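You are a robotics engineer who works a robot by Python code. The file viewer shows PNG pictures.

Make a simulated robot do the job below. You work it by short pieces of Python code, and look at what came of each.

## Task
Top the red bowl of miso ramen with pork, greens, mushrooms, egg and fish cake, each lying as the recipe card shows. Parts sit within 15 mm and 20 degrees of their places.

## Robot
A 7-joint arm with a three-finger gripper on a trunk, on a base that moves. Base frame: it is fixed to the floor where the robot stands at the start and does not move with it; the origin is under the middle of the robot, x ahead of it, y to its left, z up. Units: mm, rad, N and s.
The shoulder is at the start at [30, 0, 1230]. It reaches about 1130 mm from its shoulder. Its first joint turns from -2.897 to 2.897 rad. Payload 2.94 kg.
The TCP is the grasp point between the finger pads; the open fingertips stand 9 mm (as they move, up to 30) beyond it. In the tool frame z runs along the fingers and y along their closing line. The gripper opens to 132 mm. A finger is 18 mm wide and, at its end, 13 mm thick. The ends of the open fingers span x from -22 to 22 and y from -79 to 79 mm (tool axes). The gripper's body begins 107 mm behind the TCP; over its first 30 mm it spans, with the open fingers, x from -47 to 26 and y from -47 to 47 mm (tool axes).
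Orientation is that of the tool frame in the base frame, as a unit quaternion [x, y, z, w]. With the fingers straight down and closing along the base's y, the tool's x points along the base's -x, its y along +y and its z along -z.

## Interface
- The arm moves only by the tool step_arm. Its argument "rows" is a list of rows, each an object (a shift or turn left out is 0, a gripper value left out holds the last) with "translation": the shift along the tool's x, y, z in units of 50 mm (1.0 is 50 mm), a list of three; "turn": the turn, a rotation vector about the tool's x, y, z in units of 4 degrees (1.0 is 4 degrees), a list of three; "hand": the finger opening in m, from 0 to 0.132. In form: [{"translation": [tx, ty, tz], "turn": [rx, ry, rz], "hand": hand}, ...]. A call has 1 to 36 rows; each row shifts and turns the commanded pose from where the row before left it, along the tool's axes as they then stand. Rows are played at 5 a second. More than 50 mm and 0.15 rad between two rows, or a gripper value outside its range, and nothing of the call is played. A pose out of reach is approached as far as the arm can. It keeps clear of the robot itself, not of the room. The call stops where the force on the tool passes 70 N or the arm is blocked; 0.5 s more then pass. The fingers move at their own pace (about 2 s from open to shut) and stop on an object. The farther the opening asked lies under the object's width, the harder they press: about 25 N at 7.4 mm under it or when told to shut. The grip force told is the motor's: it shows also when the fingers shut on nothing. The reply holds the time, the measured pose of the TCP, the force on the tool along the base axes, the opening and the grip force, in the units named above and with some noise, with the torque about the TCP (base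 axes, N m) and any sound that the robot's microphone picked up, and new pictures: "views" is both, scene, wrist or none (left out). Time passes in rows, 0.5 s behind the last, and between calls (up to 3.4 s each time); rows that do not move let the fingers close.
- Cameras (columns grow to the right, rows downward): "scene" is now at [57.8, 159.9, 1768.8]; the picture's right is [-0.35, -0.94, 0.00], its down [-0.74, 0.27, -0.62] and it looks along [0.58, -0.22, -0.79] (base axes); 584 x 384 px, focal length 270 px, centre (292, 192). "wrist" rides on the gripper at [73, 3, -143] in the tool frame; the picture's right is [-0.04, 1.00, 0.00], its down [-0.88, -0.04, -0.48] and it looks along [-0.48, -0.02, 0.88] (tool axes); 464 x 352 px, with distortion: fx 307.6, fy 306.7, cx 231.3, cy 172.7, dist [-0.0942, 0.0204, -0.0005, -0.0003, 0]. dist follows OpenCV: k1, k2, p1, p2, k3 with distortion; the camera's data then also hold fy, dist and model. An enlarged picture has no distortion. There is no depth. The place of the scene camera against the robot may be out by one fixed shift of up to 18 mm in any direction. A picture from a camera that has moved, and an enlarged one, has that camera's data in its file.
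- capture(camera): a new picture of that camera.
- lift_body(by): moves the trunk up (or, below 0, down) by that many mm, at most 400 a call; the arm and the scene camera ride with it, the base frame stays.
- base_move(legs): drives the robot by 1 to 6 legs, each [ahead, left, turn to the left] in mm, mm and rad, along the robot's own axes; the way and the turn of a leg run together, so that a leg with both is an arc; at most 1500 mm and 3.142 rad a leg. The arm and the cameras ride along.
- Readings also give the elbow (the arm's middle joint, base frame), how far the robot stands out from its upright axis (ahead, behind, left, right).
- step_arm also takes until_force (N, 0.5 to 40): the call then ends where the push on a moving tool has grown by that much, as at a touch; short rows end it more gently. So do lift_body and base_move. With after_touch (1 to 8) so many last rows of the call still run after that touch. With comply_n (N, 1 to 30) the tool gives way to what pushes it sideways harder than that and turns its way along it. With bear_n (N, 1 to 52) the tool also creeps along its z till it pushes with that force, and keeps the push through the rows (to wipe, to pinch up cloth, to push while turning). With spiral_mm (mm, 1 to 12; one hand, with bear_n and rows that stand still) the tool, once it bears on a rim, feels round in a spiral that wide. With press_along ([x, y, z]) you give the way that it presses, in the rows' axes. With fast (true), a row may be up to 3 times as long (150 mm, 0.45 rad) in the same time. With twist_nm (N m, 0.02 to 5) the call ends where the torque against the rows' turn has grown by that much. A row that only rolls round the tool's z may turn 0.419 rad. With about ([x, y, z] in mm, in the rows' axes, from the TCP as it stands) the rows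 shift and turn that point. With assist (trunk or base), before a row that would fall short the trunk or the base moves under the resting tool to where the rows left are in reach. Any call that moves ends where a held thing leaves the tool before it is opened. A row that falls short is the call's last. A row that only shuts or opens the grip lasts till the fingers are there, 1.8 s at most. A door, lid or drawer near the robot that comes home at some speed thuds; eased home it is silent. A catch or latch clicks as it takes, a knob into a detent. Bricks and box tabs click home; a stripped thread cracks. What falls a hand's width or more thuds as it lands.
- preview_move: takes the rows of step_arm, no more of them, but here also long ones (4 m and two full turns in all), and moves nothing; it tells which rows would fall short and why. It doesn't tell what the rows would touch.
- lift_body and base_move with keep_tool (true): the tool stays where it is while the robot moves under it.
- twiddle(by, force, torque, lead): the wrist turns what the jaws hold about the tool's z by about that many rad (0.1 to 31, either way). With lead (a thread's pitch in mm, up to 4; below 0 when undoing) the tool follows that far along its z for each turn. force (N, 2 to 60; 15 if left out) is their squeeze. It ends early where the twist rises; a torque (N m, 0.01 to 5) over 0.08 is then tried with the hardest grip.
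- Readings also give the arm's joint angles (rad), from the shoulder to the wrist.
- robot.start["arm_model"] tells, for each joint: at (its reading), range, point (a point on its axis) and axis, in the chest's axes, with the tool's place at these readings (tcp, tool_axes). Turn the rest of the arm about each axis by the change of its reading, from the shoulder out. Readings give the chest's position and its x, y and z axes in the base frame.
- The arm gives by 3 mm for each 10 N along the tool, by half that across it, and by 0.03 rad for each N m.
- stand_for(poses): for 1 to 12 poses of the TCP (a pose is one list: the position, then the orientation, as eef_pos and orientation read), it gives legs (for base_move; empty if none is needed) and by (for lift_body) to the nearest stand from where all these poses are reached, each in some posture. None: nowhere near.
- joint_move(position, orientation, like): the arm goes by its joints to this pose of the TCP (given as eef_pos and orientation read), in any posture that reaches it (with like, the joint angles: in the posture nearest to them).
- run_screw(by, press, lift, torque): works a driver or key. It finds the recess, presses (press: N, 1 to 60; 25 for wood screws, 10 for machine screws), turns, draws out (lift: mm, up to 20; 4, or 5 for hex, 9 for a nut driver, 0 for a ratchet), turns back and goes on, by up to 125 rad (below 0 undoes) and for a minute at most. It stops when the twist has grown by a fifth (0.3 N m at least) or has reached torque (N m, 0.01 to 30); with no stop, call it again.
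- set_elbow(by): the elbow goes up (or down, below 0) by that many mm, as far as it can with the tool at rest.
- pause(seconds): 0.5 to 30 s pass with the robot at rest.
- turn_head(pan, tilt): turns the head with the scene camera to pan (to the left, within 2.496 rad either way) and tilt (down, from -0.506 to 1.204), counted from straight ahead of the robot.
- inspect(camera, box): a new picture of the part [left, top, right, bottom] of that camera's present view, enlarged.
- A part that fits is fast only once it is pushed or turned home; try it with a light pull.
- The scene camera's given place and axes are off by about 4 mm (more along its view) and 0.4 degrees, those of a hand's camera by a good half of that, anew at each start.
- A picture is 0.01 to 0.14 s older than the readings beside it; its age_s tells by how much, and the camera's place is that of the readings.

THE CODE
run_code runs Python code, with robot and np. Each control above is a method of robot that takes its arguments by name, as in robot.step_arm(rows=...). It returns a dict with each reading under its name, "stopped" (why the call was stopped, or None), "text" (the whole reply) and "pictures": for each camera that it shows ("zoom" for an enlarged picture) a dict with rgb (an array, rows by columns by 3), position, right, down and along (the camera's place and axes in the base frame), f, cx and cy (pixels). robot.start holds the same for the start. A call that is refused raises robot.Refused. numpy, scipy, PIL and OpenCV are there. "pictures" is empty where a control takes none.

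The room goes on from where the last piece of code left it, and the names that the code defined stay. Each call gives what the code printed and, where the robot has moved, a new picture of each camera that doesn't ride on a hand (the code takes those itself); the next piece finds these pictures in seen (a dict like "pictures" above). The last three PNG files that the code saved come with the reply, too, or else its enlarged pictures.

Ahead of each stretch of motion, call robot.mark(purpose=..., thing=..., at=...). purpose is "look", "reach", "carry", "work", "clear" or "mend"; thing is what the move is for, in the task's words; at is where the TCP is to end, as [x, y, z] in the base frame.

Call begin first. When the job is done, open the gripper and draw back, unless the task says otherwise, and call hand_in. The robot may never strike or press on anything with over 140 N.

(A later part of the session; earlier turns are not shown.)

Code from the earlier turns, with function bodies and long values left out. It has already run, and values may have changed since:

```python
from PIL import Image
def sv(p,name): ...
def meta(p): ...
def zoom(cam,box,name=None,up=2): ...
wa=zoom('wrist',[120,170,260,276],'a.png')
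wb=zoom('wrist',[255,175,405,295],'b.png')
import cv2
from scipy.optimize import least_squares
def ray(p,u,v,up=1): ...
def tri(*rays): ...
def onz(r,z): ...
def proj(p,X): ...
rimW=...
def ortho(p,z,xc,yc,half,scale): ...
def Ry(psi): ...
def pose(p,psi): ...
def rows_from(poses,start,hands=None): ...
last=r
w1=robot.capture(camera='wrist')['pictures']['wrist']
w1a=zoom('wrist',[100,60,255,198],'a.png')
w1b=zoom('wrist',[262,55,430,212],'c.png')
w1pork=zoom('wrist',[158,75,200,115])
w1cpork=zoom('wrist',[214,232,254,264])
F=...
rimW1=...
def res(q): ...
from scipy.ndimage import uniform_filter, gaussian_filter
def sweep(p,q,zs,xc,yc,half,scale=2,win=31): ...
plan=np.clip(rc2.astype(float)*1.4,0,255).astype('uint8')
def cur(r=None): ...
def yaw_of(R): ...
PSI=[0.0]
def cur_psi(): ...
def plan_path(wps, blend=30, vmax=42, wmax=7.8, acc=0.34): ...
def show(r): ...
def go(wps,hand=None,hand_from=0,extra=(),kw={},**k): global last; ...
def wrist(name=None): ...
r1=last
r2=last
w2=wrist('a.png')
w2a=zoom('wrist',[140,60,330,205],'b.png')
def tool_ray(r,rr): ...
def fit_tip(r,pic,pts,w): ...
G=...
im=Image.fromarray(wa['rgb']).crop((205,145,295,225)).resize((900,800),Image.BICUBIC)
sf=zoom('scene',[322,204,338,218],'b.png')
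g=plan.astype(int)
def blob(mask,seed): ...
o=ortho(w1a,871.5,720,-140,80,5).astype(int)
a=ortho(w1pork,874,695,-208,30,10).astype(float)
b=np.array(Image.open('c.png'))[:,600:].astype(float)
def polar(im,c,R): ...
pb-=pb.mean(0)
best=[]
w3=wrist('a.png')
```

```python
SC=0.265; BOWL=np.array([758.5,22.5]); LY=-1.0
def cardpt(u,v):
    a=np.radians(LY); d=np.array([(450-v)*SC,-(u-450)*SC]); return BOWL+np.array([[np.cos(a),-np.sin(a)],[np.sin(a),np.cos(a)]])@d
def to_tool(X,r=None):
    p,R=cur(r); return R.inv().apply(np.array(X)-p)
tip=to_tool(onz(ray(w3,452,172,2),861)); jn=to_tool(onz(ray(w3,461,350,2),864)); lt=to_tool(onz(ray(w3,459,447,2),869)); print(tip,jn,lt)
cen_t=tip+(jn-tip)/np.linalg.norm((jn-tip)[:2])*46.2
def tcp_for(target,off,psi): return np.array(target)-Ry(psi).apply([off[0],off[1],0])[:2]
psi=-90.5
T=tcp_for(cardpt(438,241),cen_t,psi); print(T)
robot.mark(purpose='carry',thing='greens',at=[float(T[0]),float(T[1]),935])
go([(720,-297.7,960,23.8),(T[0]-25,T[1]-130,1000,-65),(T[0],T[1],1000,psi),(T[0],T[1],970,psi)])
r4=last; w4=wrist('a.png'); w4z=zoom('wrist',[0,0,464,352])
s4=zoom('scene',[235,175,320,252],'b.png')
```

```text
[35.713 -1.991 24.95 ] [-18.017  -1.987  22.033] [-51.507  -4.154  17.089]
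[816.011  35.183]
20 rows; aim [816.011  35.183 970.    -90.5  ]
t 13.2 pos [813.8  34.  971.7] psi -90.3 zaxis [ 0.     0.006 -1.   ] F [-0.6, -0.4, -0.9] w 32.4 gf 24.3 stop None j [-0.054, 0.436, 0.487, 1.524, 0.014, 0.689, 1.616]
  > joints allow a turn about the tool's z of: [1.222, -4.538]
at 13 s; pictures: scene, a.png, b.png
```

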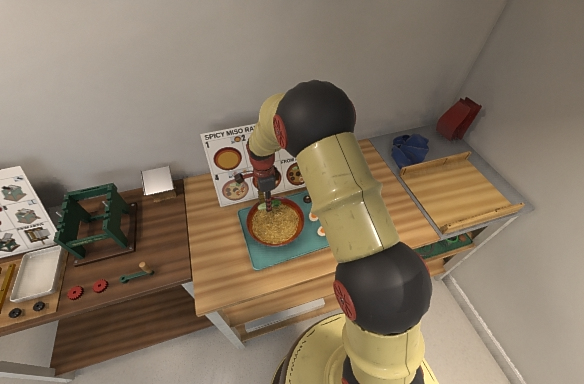

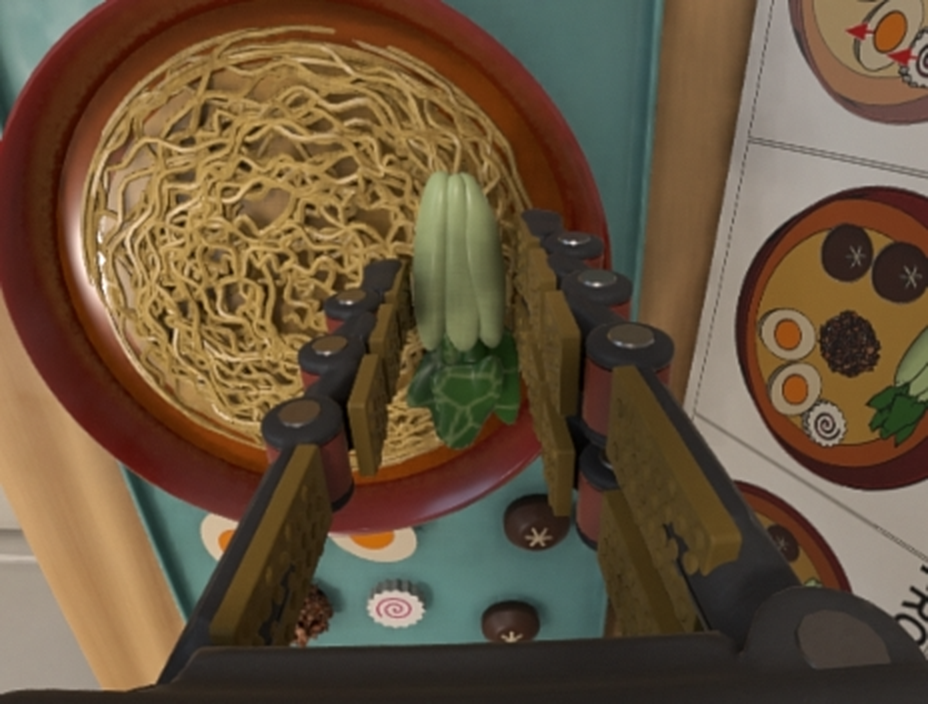

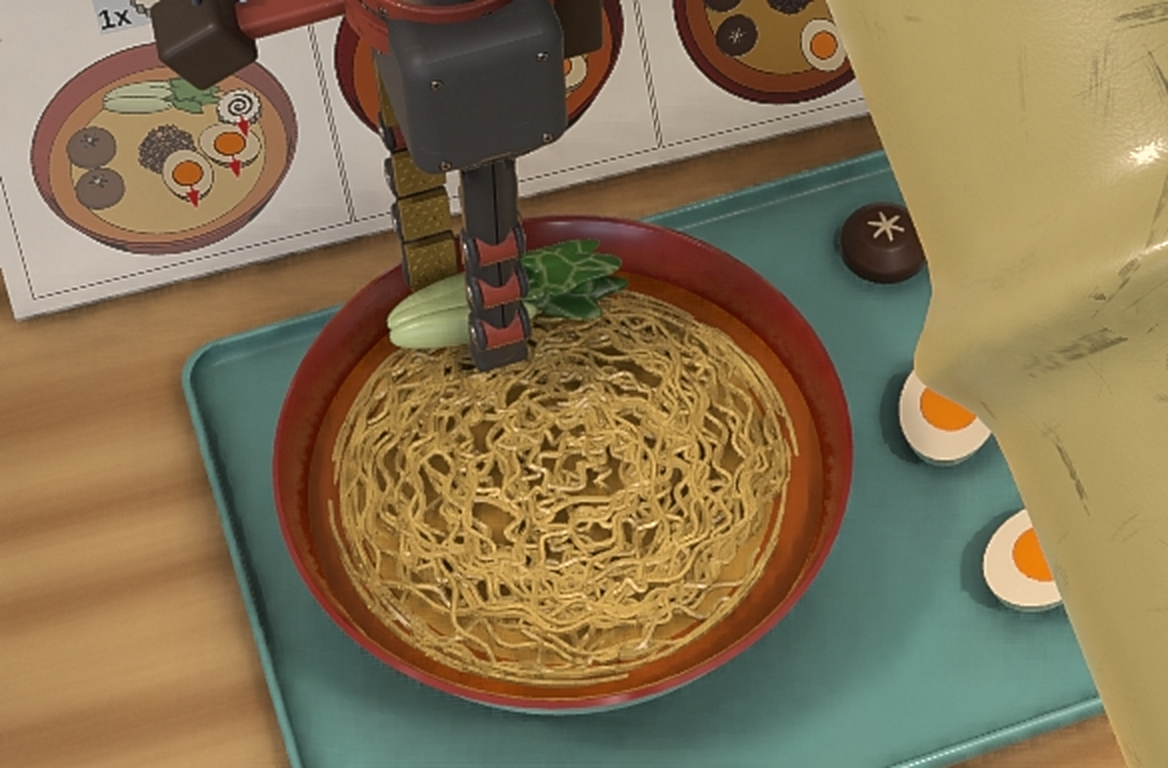

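```python
rimW4=[(72,0),(30,65),(3,135),(3,285),(40,385),(110,460),(200,505),(360,531),(450,508),(520,470),(608,250),(592,170),(550,95),(490,35),(442,0)]
def rimfit(sets):
    def res(q):
        out=[]
        for p,L in sets:
            for u in L:
                X=onz(ray(p,*u,2),q[2]); out.append(np.hypot(X[0]-q[0],X[1]-q[1])-q[3])
        return out
    s=least_squares(res,[760,25,920,106]); print(s.x, np.std(s.fun))
rimfit(((w1b,rimW1),(wb,rimW),(w4,rimW4))); rimfit(((w1b,rimW1),(w4,rimW4)))
print('m1',tri(ray(w4,539,537,2),ray(w1a,728,633,2)))
print('fish',tri(ray(w4,395.5,608,2),ray(w1a,503,390,2)))
def patchmatch(p,q,x,y,z=902,h=12,s=3,rng=8):
    a=ortho(p,z,x,y,h,s).mean(-1).astype(np.float32); b=ortho(q,z,x,y,h+rng,s).mean(-1).astype(np.float32)
    c=cv2.matchTemplate(b,a,cv2.TM_CCOEFF_NORMED); i,j=np.unravel_index(c.argmax(),c.shape)
    X2=np.array([x-(i-rng*s)/s,y-(j-rng*s)/s,z]); X1=np.array([x,y,z])
    rr=[(np.array(k['position']),(X-k['position'])/np.linalg.norm(X-k['position'])) for k,X in ((p,X1),(q,X2))]
    X,e=tri(*rr); return X,round(e[0],2),round(float(c.max()),2)
for x,y in ((758,15),(735,22),(715,22),(695,22),(680,22),(740,-10),(720,-20),(740,-40),(700,-15),(710,55),(700,70)):
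    print(*patchmatch(w4z,w1b,x,y), '|',*patchmatch(w4z,wb,x,y))
Image.fromarray(np.hstack([ortho(w4z,902,758,22,120,3),ortho(w1b,902,758,22,120,3)])).save('a.png')
```

```text
[757.9    22.853 924.016 106.304] 1.3904802491505248
[758.226  22.532 924.136 106.705] 1.2653270079312715
m1 (array([ 848.881, -146.179,  868.514]), [np.float64(0.949275498921085), np.float64(0.9492754989212547)])
fish (array([ 761.974, -212.268,  860.281]), [np.float64(0.642895242675393), np.float64(0.6428952426753531)])
[758.874  17.5   906.75 ] 0.69 0.47 | [758.73   18.975 907.605] 1.78 0.37
[736.579  24.363 907.006] 0.57 0.73 | [736.442  25.612 907.598] 1.6 0.66
[717.109  24.517 907.254] 0.65 0.67 | [717.086  25.924 908.009] 1.78 0.55
[697.616  24.346 907.097] 0.49 0.43 | [697.793  25.731 908.064] 1.54 0.29
[682.752  25.908 908.471] 1.98 0.14 | [683.253  25.881 908.215] 1.65 0.13
[741.507  -6.874 907.065] 0.53 0.4 | [741.491  -5.101 908.163] 1.69 0.4
[722.074 -16.109 907.653] 0.79 0.42 | [722.219 -14.884 908.264] 1.54 0.43
[736.284 -45.134 893.612] 0.82 0.23 | [739.64  -42.725 899.644] 1.15 0.24
[702.767 -11.579 907.501] 0.44 0.3 | [702.79  -10.031 908.251] 1.57 0.28
[711.945  56.47  906.543] 0.54 0.48 | [711.971  57.713 907.434] 1.64 0.51
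[700.732  70.66  903.906] 0.46 0.55 | [697.864  69.982 898.742] 0.61 0.29
at 13 s; pictures: a.png
```

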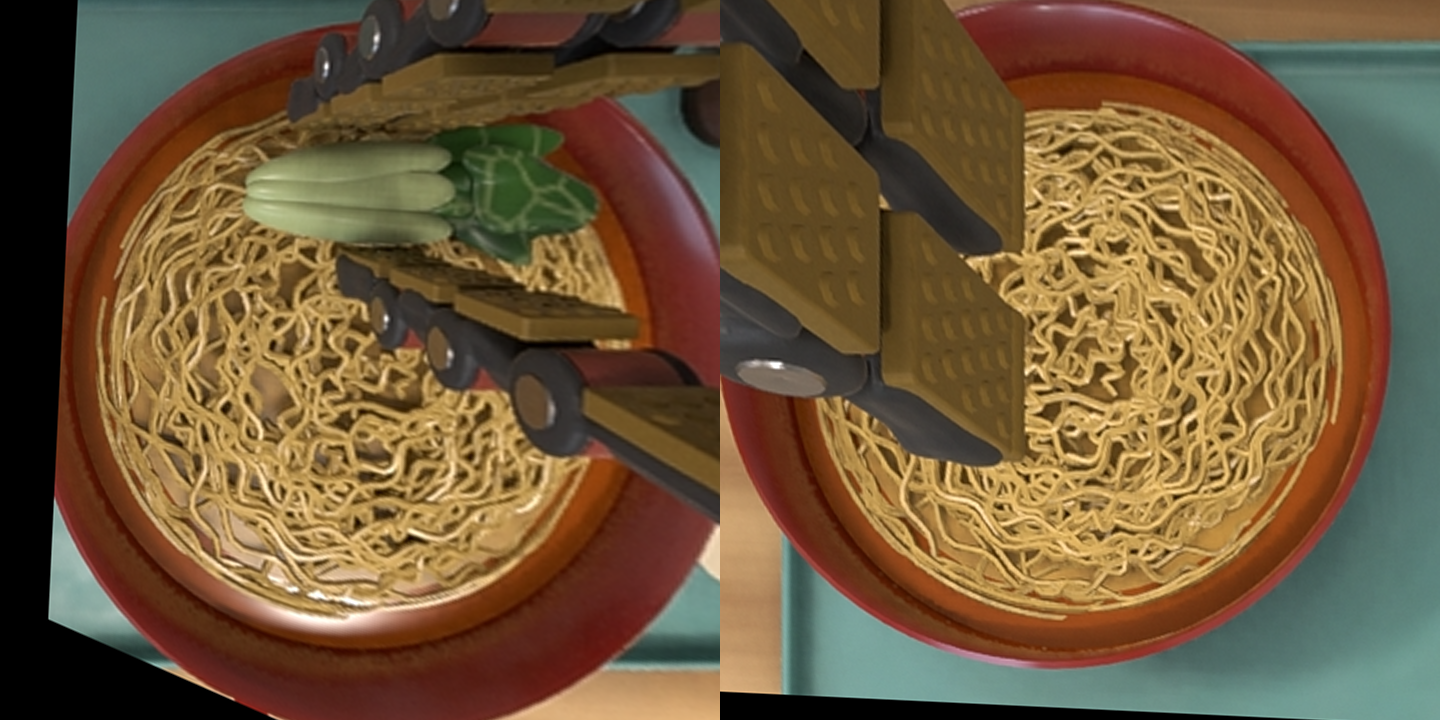

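```python
BOWL=np.array([758.2,22.5])
def lower(x,y,psi,z_slow,z_end,f=1.5,step=1.2):
    global last
    p,R=cur(); n=max(1,int(np.ceil((p[2]-z_slow)/4.8)))
    P=[p+(np.array([x,y,z_slow])-p)*np.array([min(1,1.6*t),min(1,1.6*t),t]) for t in np.arange(1,n+1)/n]
    P+=[np.array([x,y,z]) for z in np.arange(z_slow-step,z_end-0.01,-step)]
    last=robot.step_arm(rows=rows_from([(q,Ry(psi)) for q in P],cur()),until_force=f); PSI[0]=psi; show(last)
robot.mark(purpose='carry',thing='greens',at=[814,35,938])
lower(814,35,-90.5,945,931)
w5=wrist('a.png')
s5=zoom('scene',[240,190,312,252],'b.png')
```

```text
t 15.9 pos [813.3  35.9 941.1] psi -90.2 zaxis [-0.004 -0.001 -1.   ] F [-0.1, 0.2, 0.1] w 32.2 gf 24.1 stop stopped in row 11: the force on the tool changed by as much as was asked; the commanded pose now lies on the row's line, as far along as the tool got j [-0.063, 0.478, 0.506, 1.504, 0.0, 0.649, 1.634]
  > joints allow a turn about the tool's z of: [1.222, -4.538]
  > stopped in row 11: the force on the tool changed by as much as was asked; the commanded pose now lies on the row's line, as far along as the tool got
at 16 s; pictures: scene, a.png, b.png
```

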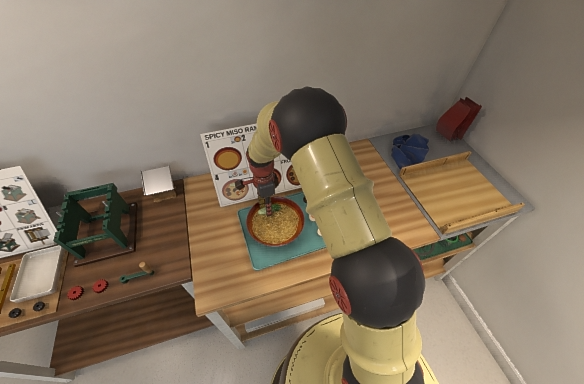

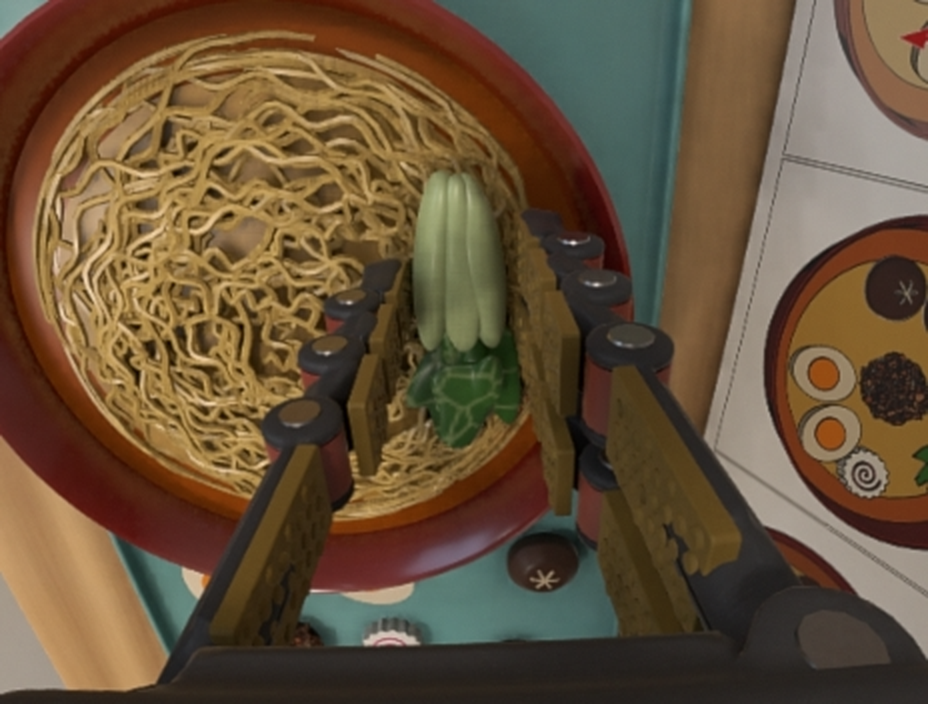

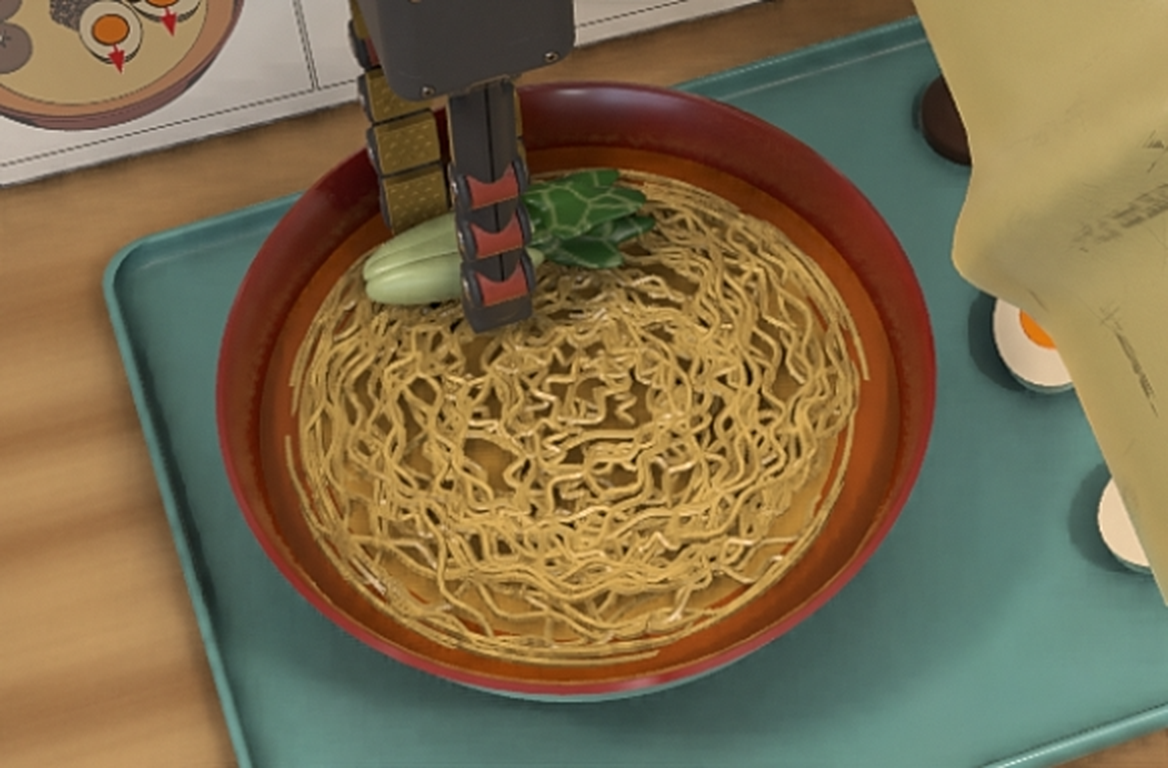

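```python
def rot(im,c,ang,s,n=460):
    M=cv2.getRotationMatrix2D(c,ang,s); M[:,2]+=np.array([n/2,n/2])-c
    return cv2.warpAffine(im.astype('uint8'),M,(n,n),flags=cv2.INTER_CUBIC)
Image.fromarray(np.hstack([rot(a,(324.,295.),-46,0.95),rot(b,(401.,317.),0,1.8),rot(a,(324.,295.),44,0.95)])).save('a.png')
```

```text
at 16 s; pictures: a.png
```

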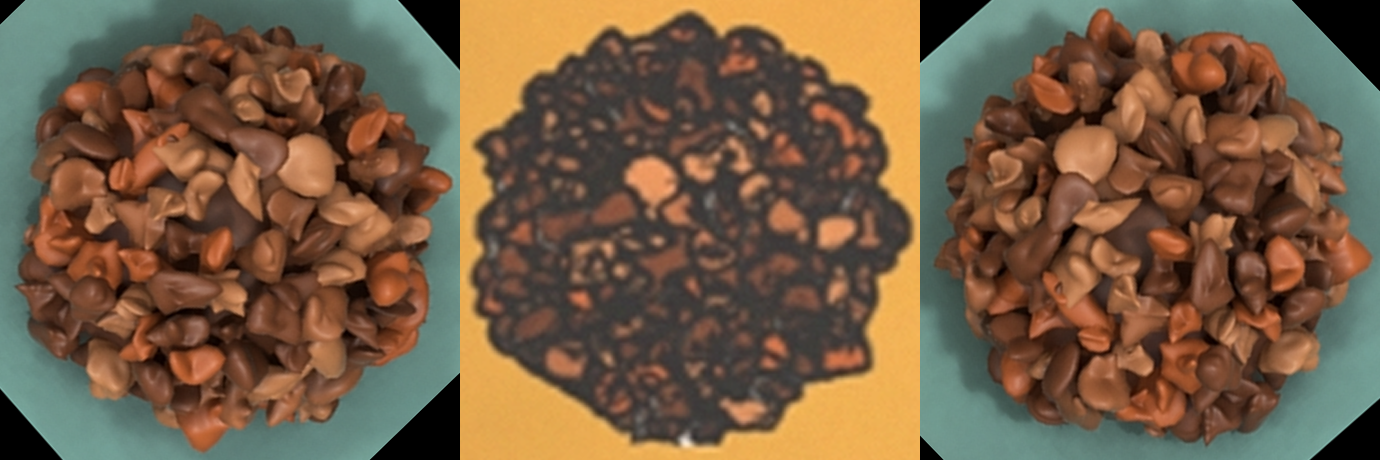

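```python
def hand(w):
    global last
    last=robot.step_arm(rows=[{'hand':w/1000}]); show(last)
def release_and_go(w_rel,wps,w_next,k_open=4,**k):
    global last
    Q=plan_path(wps,**k)
    hands=[w_next if i>=k_open else None for i in range(len(Q))]
    rows=[{'hand':w_rel/1000},{}]+rows_from([(q[:3],Ry(q[3])) for q in Q],cur(),hands)
    pv=robot.preview_move(rows=rows)['text']; assert 'every row is in reach' in pv,pv
    last=robot.step_arm(rows=rows); PSI[0]=Q[-1,3]; show(last)
print(onz(ray(w3,749,321,2),866), onz(ray(w1a,475,186,2),864))
p=cur()[0]
robot.mark(purpose='clear',thing='greens',at=[float(p[0]),float(p[1]),990])
release_and_go(39,[(p[0],p[1],990,-90.2)],None,vmax=30)
w6=wrist(); w6z=zoom('wrist',[0,0,464,352])
robot.mark(purpose='reach',thing='pork',at=[696,-210,930])
go([(720,-160,990,-50),(696,-210,965,-40),(696,-210,930,-40)],hand=57)
w7=wrist('a.png'); r7=last
s7=zoom('scene',[240,190,312,252],'b.png')
Image.fromarray(ortho(w6z,916,*BOWL,119.25,1/SC)).save('c.png')
```

```text
[ 695.499 -215.447  866.   ] [ 696.638 -211.713  864.   ]
t 18.3 pos [814.3  34.  991.2] psi -91.0 zaxis [-0.007 -0.001 -1.   ] F [0.4, 0.8, 0.6] w 39.0 gf 0.1 stop None j [-0.061, 0.414, 0.475, 1.524, -0.002, 0.728, 1.642]
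  > joints allow a turn about the tool's z of: [1.222, -4.538]
11 rows; aim [ 696. -210.  930.  -40.]
t 21.5 pos [ 695.4 -210.6  928.6] psi -39.5 zaxis [ 0.01  -0.001 -1.   ] F [0.5, 0.3, 0.2] w 56.8 gf 0.1 stop None j [0.41, 0.339, 0.602, 1.686, 0.007, 0.501, 0.267]
  > joints allow a turn about the tool's z of: [2.618, -3.142]
at 22 s; pictures: scene, a.png, b.png, c.png
```

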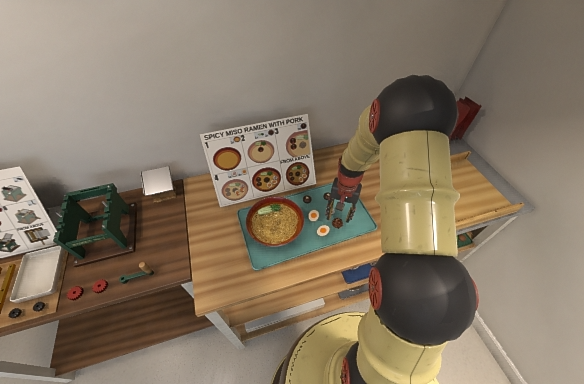

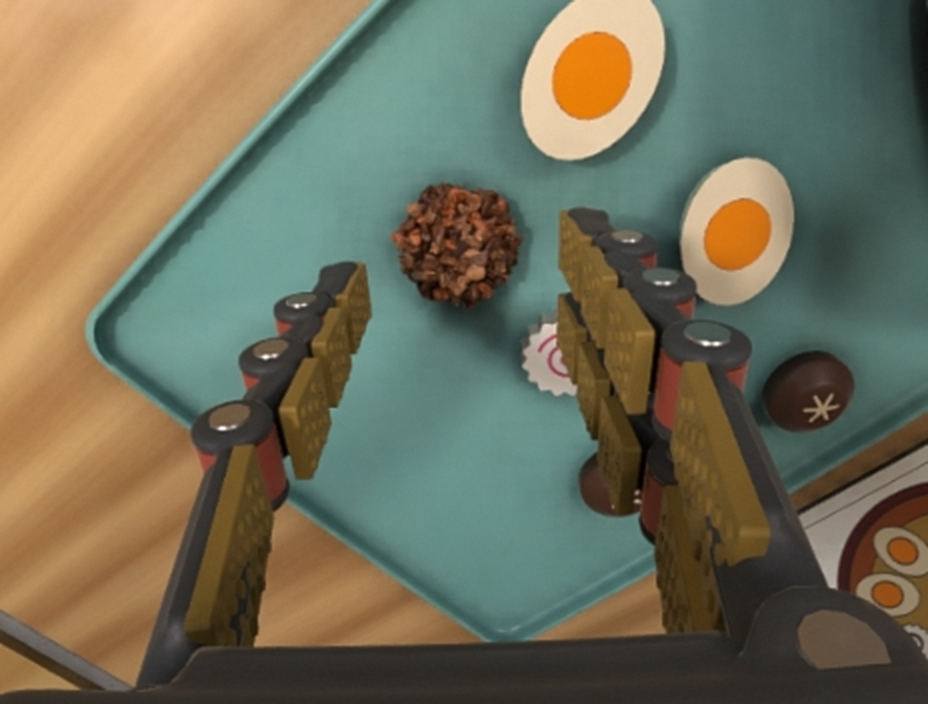

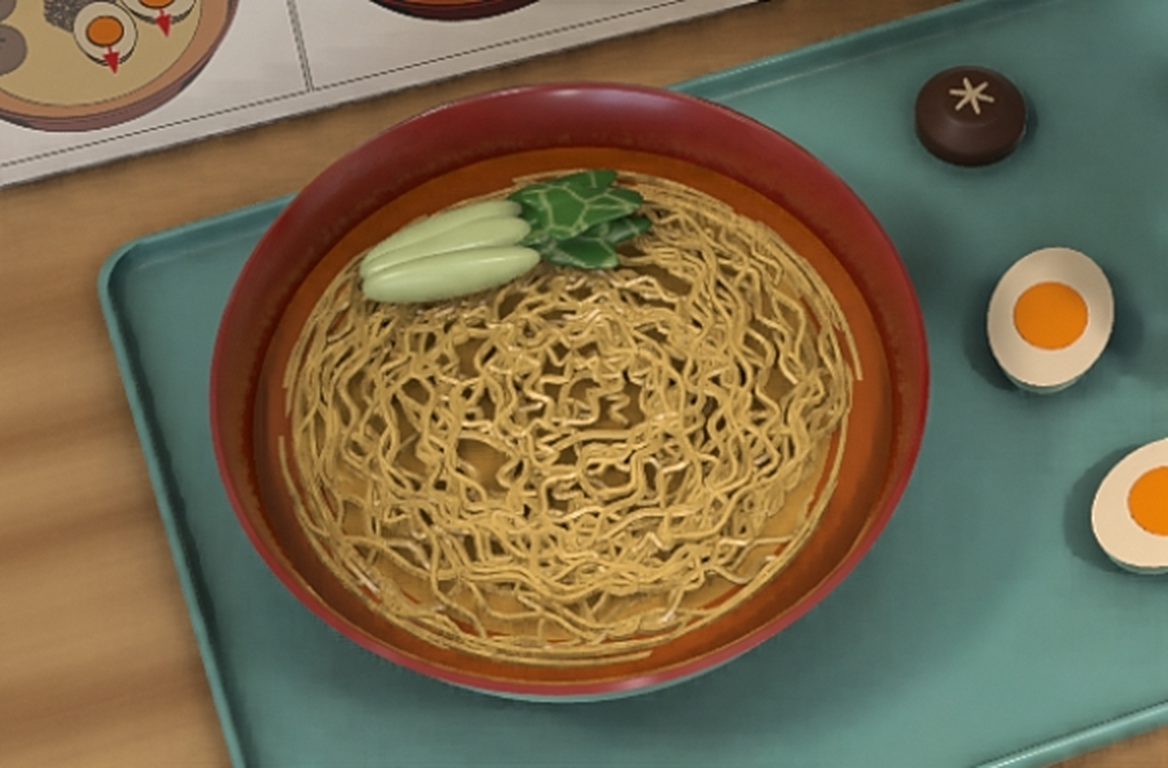

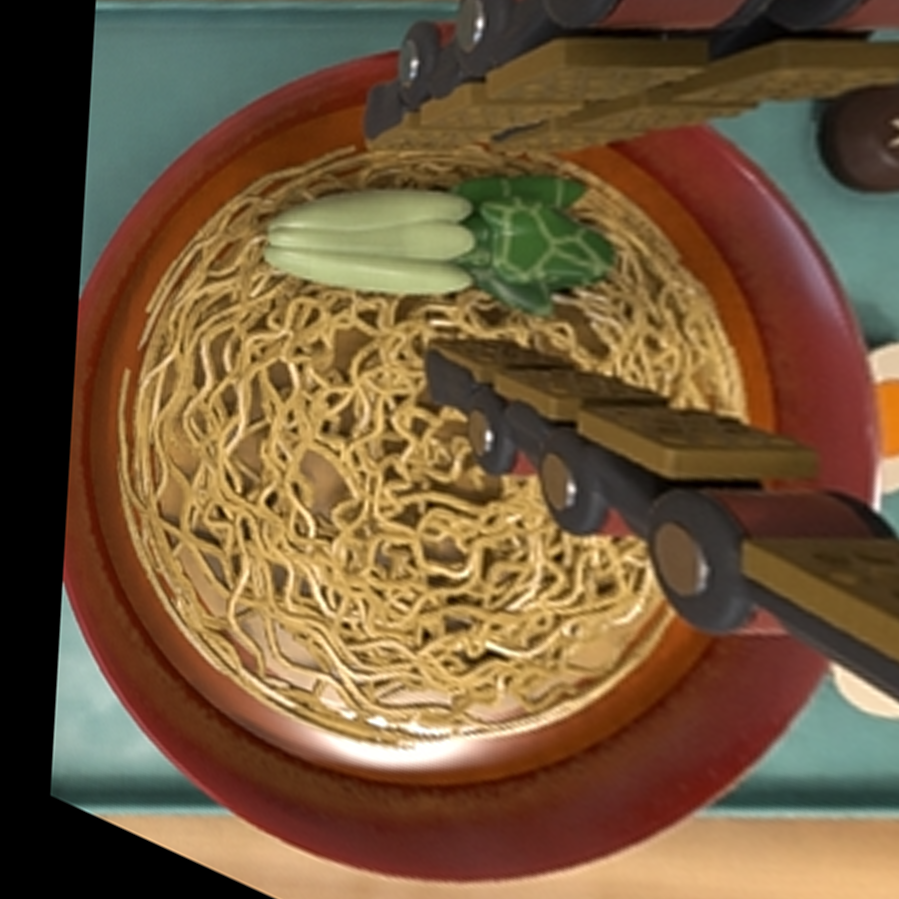

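```python
X,e=tri(ray(w7,457,244,2),ray(w3,749,321,2),ray(w1a,475,186,2)); print(X,e)
print('eggs',tri(ray(w7,592,75,2),ray(w3,839.5,536,2))[0],tri(ray(w7,592,75,2),ray(w2,850.5,291,2)),tri(ray(w7,737,233.5,2),ray(w3,839.5,536,2)))
Xp=onz(ray(w7,457,244,2),X[2]); print(Xp)
assert np.linalg.norm(Xp[:2]-[696,-211])<5
robot.mark(purpose='reach',thing='pork',at=[float(Xp[0]),float(Xp[1]),885.5])
go([(Xp[0],Xp[1],908,-40),(Xp[0],Xp[1],885.5,-40)],vmax=20,extra=[{'hand':0.039},{}])
w8=wrist('a.png'); r8=last
s8=zoom('scene',[310,195,370,245],'b.png')
```

```text
[ 697.38  -211.377  859.819] [np.float64(1.0226765247412992), np.float64(0.23701436245350113), np.float64(1.1127126878214442)]
eggs [ 708.18  -154.547  893.818] (array([ 681.747, -139.816,  867.95 ]), [np.float64(0.36042154359006523), np.float64(0.3604215435899126)]) (array([ 757.422, -132.326,  869.362]), [np.float64(0.2071264542720657), np.float64(0.20712645427222676)])
[ 697.34  -210.326  859.819]
7 rows; aim [ 697.34  -210.326  885.5    -40.   ]
t 24.4 pos [ 699.8 -209.6  884.7] psi -40.0 zaxis [-0.004  0.006 -1.   ] F [0.2, 0.6, 2.4] w 44.6 gf 14.3 stop None j [0.407, 0.426, 0.627, 1.634, 0.01, 0.457, 0.278]
  > mean force: [-0.09, 0.54, 1.4]
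  > joints allow a turn about the tool's z of: [2.618, -3.142]
at 24 s; pictures: scene, a.png, b.png
```

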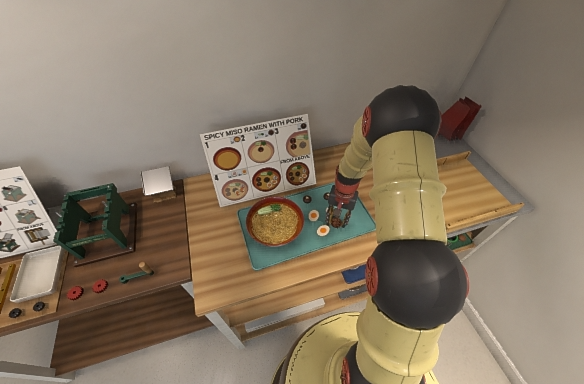

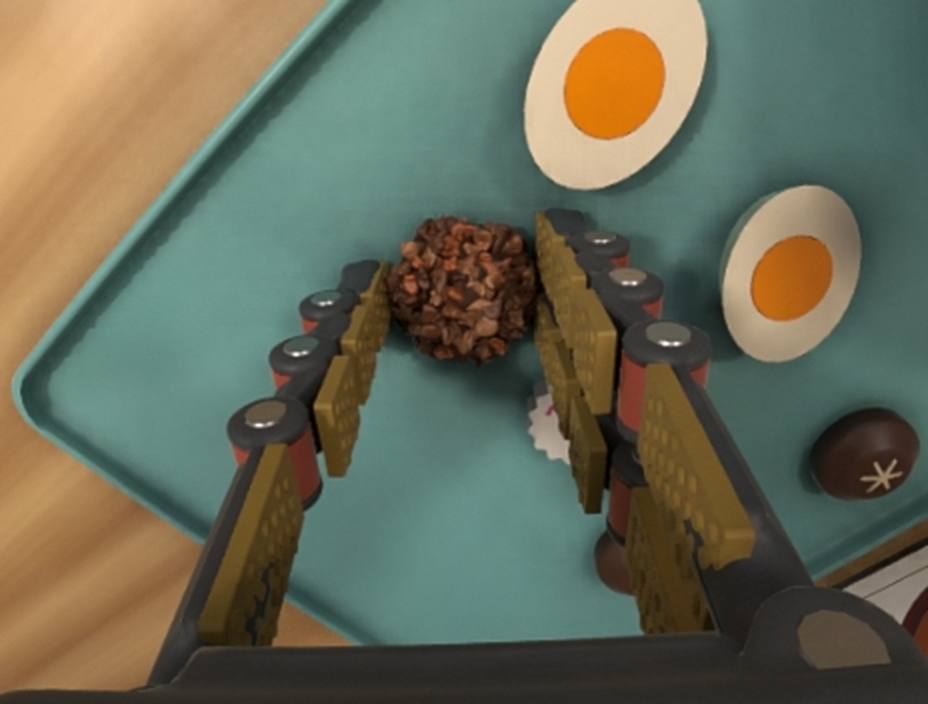

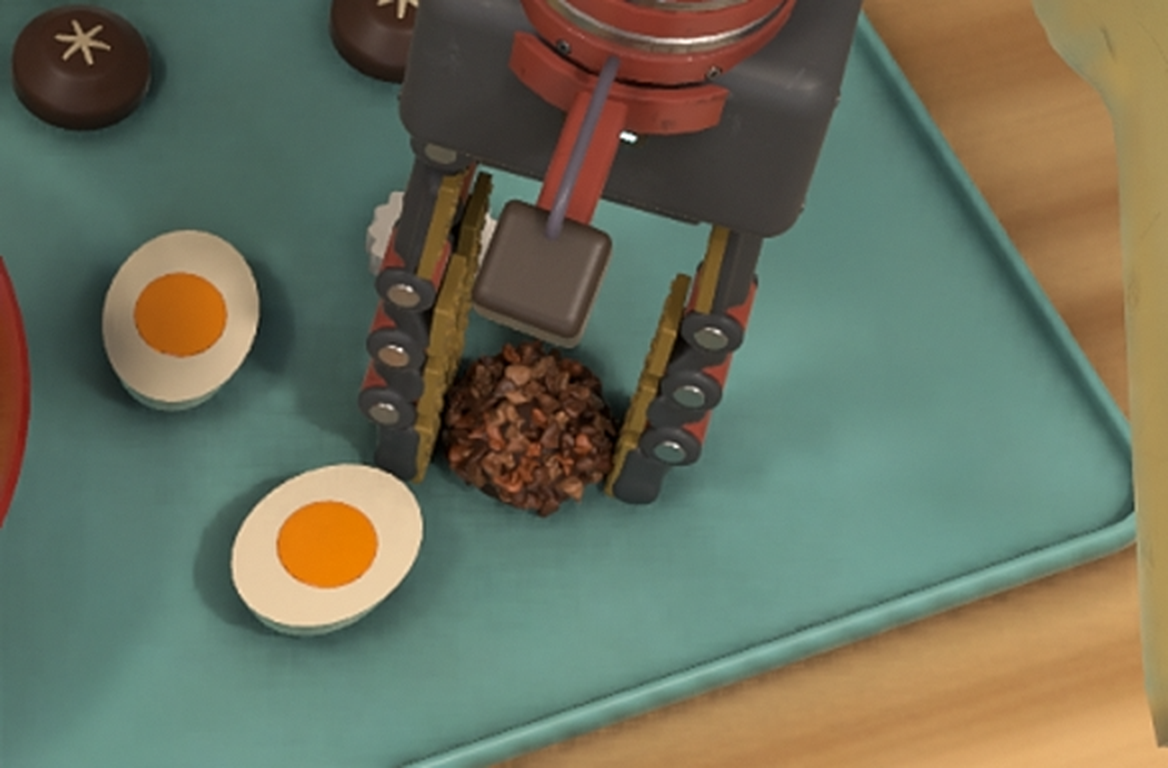

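```python
off=to_tool(onz(ray(w8,462,290,2),860)); print(off)
psi=-24; T=tcp_for(BOWL+[-1.5,-1.5],off,psi); print(T)
p=cur()[0]
robot.mark(purpose='carry',thing='pork',at=[float(T[0]),float(T[1]),939])
go([(p[0],p[1],992,-40),(T[0],T[1],995,psi),(T[0],T[1],960,psi)],vmax=36,blend=35)
w9=wrist('c.png')
if last['stopped'] is None and last['gripper_width']>42:
    lower(T[0],T[1],psi,944,934)
w10=wrist('a.png')
s10=zoom('scene',[240,190,312,252],'b.png')
```

```text
[ 1.008  1.852 24.711]
[756.868  18.898]
13 rows; aim [756.868  18.898 960.    -24.   ]
t 28.1 pos [756.4  18.7 958.7] psi -24.1 zaxis [ 0.005 -0.005 -1.   ] F [-0.5, 0.0, 0.0] w 44.6 gf 14.8 stop None j [-0.038, 0.321, 0.572, 1.656, -0.005, 0.581, 0.461]
  > joints allow a turn about the tool's z of: [2.443, -3.316]
t 30.6 pos [757.8  19.1 941.9] psi -24.1 zaxis [-0.005 -0.003 -1.   ] F [0.6, -0.7, -1.1] w 44.6 gf 14.5 stop stopped in row 10: the force on the tool changed by as much as was asked; the commanded pose now lies on the row's line, as far along as the tool got j [-0.04, 0.354, 0.581, 1.639, -0.003, 0.565, 0.459]
  > joints allow a turn about the tool's z of: [2.443, -3.316]
  > stopped in row 10: the force on the tool changed by as much as was asked; the commanded pose now lies on the row's line, as far along as the tool got
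at 31 s; pictures: scene, c.png, a.png, b.png
```

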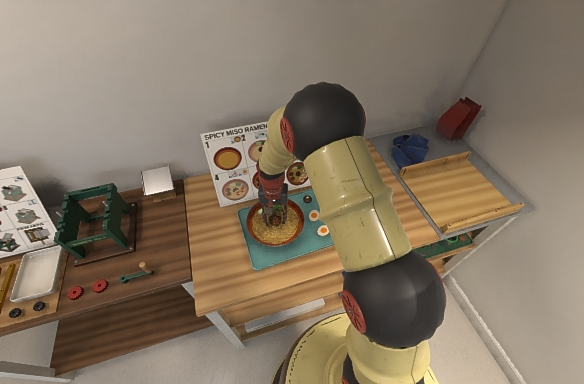

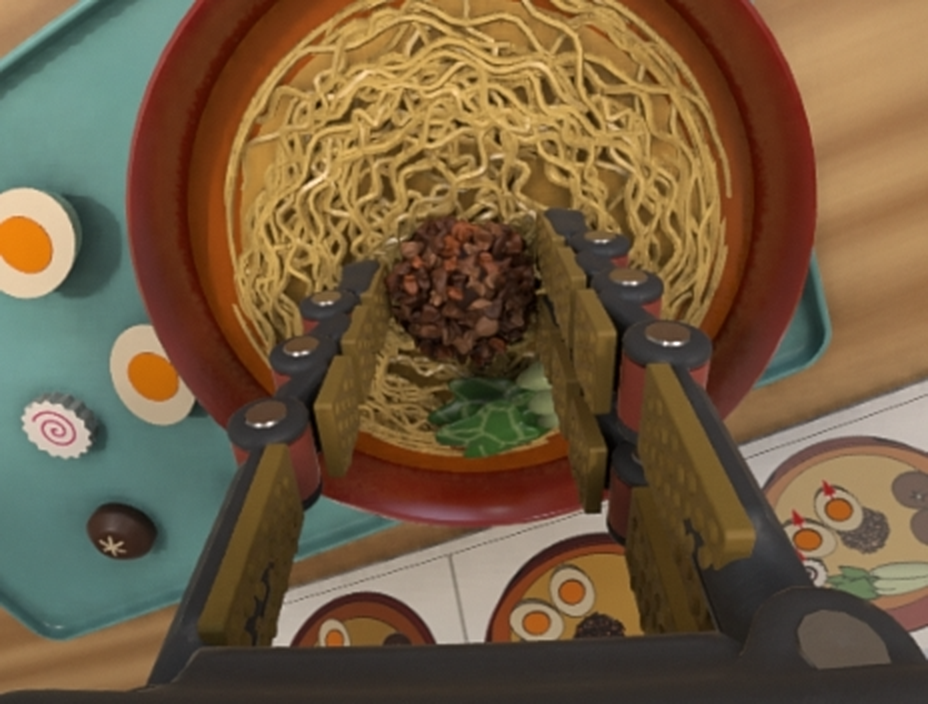

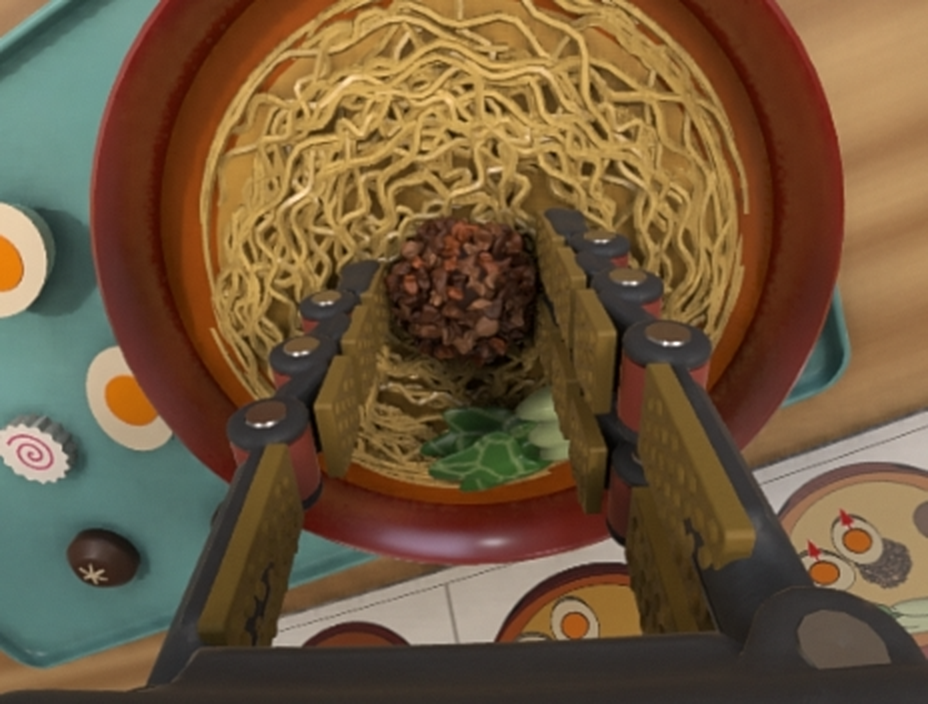

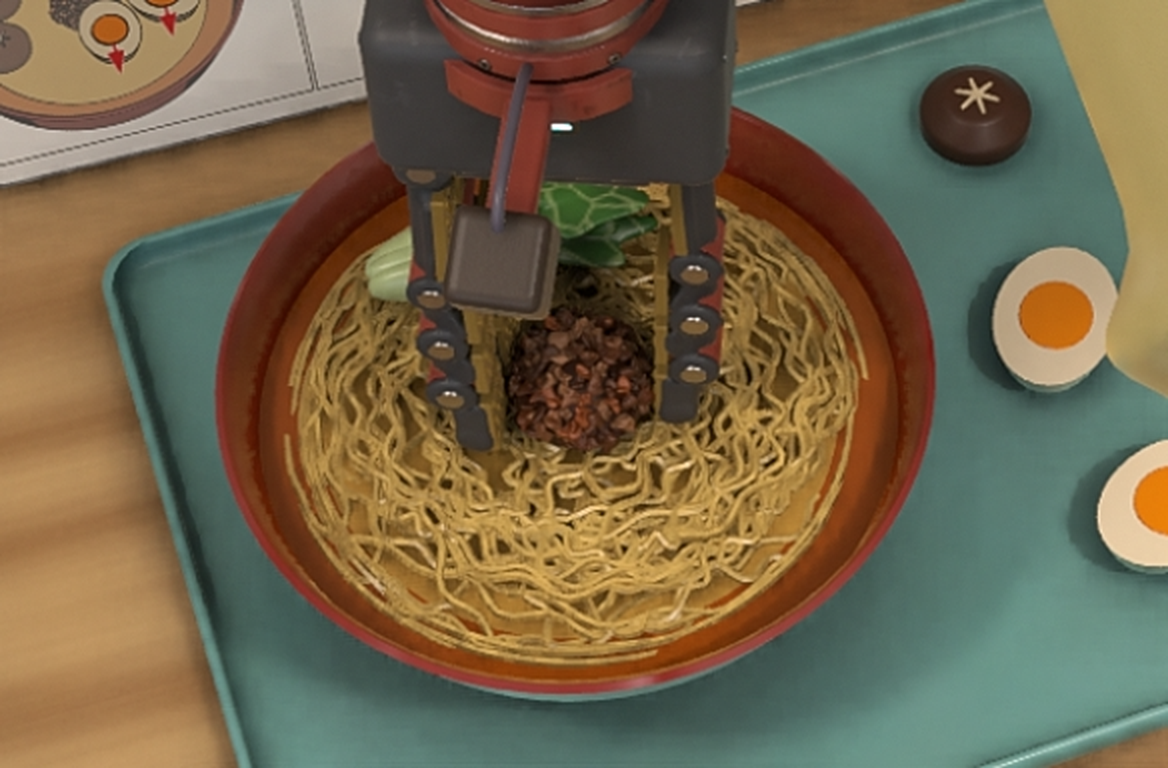

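```python
p=cur()[0]
robot.mark(purpose='clear',thing='pork',at=[float(v) for v in p])
hand(51)
robot.mark(purpose='reach',thing='mushroom',at=[833,-233,925])
go([(p[0],p[1],1000,-24),(833,-233,975,-12),(833,-233,925,-12)],blend=28)
w11=wrist('a.png'); r11=last
s11=zoom('scene',[240,190,312,252],'b.png')
```

```text
t 31.4 pos [757.7  19.9 940.8] psi -24.0 zaxis [-0.001  0.004 -1.   ] F [-0.2, -0.1, -0.6] w 50.8 gf 0.0 stop None j [-0.035, 0.354, 0.583, 1.639, 0.01, 0.562, 0.443]
  > mean force: [0.11, -0.06, 0.53]
  > joints allow a turn about the tool's z of: [2.443, -3.316]
12 rows; aim [ 833. -233.  925.  -12.]
t 34.8 pos [ 830.6 -235.4  925.9] psi -12.1 zaxis [-0.003 -0.006 -1.   ] F [0.2, 0.1, -0.2] w 50.8 gf 0.0 stop None j [0.358, 0.618, 0.473, 1.319, -0.007, 0.724, -0.143]
  > joints allow a turn about the tool's z of: [3.142, -2.793]
at 35 s; pictures: scene, a.png, b.png
```

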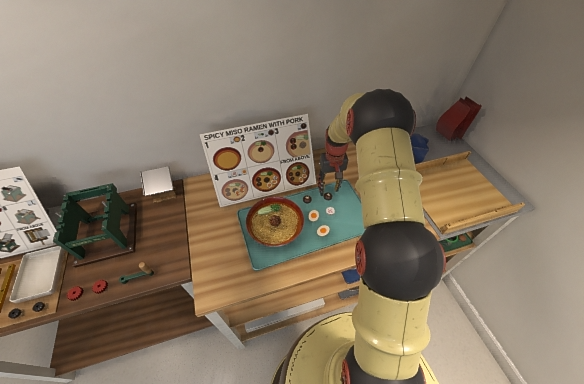

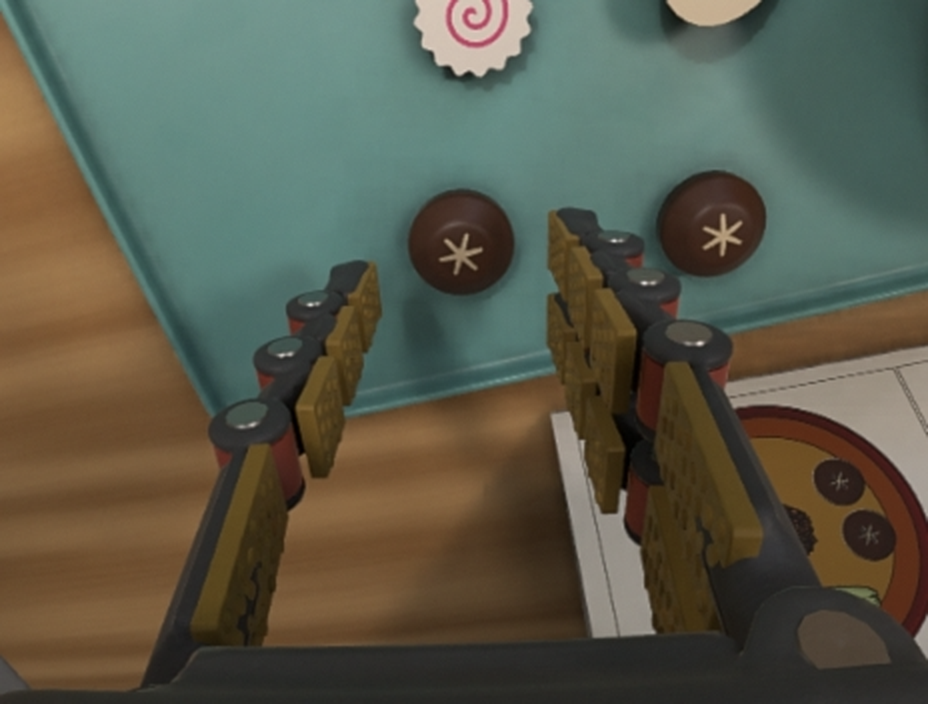

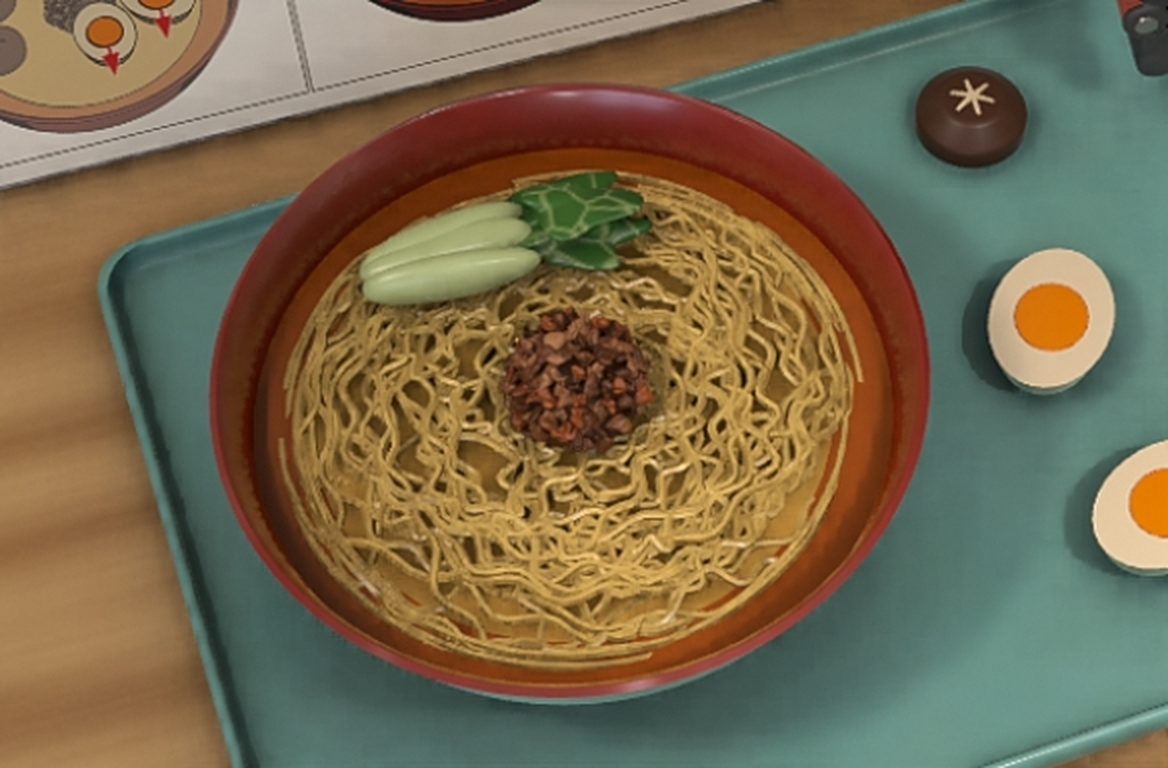

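```python
print(tri(ray(w11,461,254,2),ray(w2,496,502,2)), tri(ray(w11,723,234.5,2),ray(w7,821,409,2)))
Xp=onz(ray(w11,461,254,2),868); print(Xp, onz(ray(w11,408,243,2),858)-onz(ray(w11,514,243,2),858))
robot.mark(purpose='reach',thing='mushroom',at=[float(Xp[0]),float(Xp[1]),885])
go([(Xp[0],Xp[1],905,-12),(Xp[0],Xp[1],884.8,-12)],vmax=20,extra=[{'hand':0.0315},{}])
w12=wrist('a.png'); r12=last
s12=zoom('scene',[300,175,360,220],'b.png')
```

```text
(array([ 832.34 , -233.841,  869.079]), [np.float64(0.2051745725489328), np.float64(0.20517457254872748)]) (array([ 848.183, -144.075,  869.069]), [np.float64(0.8198301895062436), np.float64(0.8198301895063321)])
[ 832.874 -234.094  868.   ] [ -9.602 -36.984   0.   ]
7 rows; aim [ 832.874 -234.094  884.8    -12.   ]
t 37.7 pos [ 835.  -232.6  884.4] psi -11.7 zaxis [ 0.004  0.002 -1.   ] F [-0.3, 0.5, 1.5] w 37.1 gf 14.6 stop None j [0.358, 0.682, 0.49, 1.286, 0.009, 0.674, -0.164]
  > mean force: [-0.11, 0.39, 1.35]
  > joints allow a turn about the tool's z of: [3.142, -2.793]
at 38 s; pictures: scene, a.png, b.png
```

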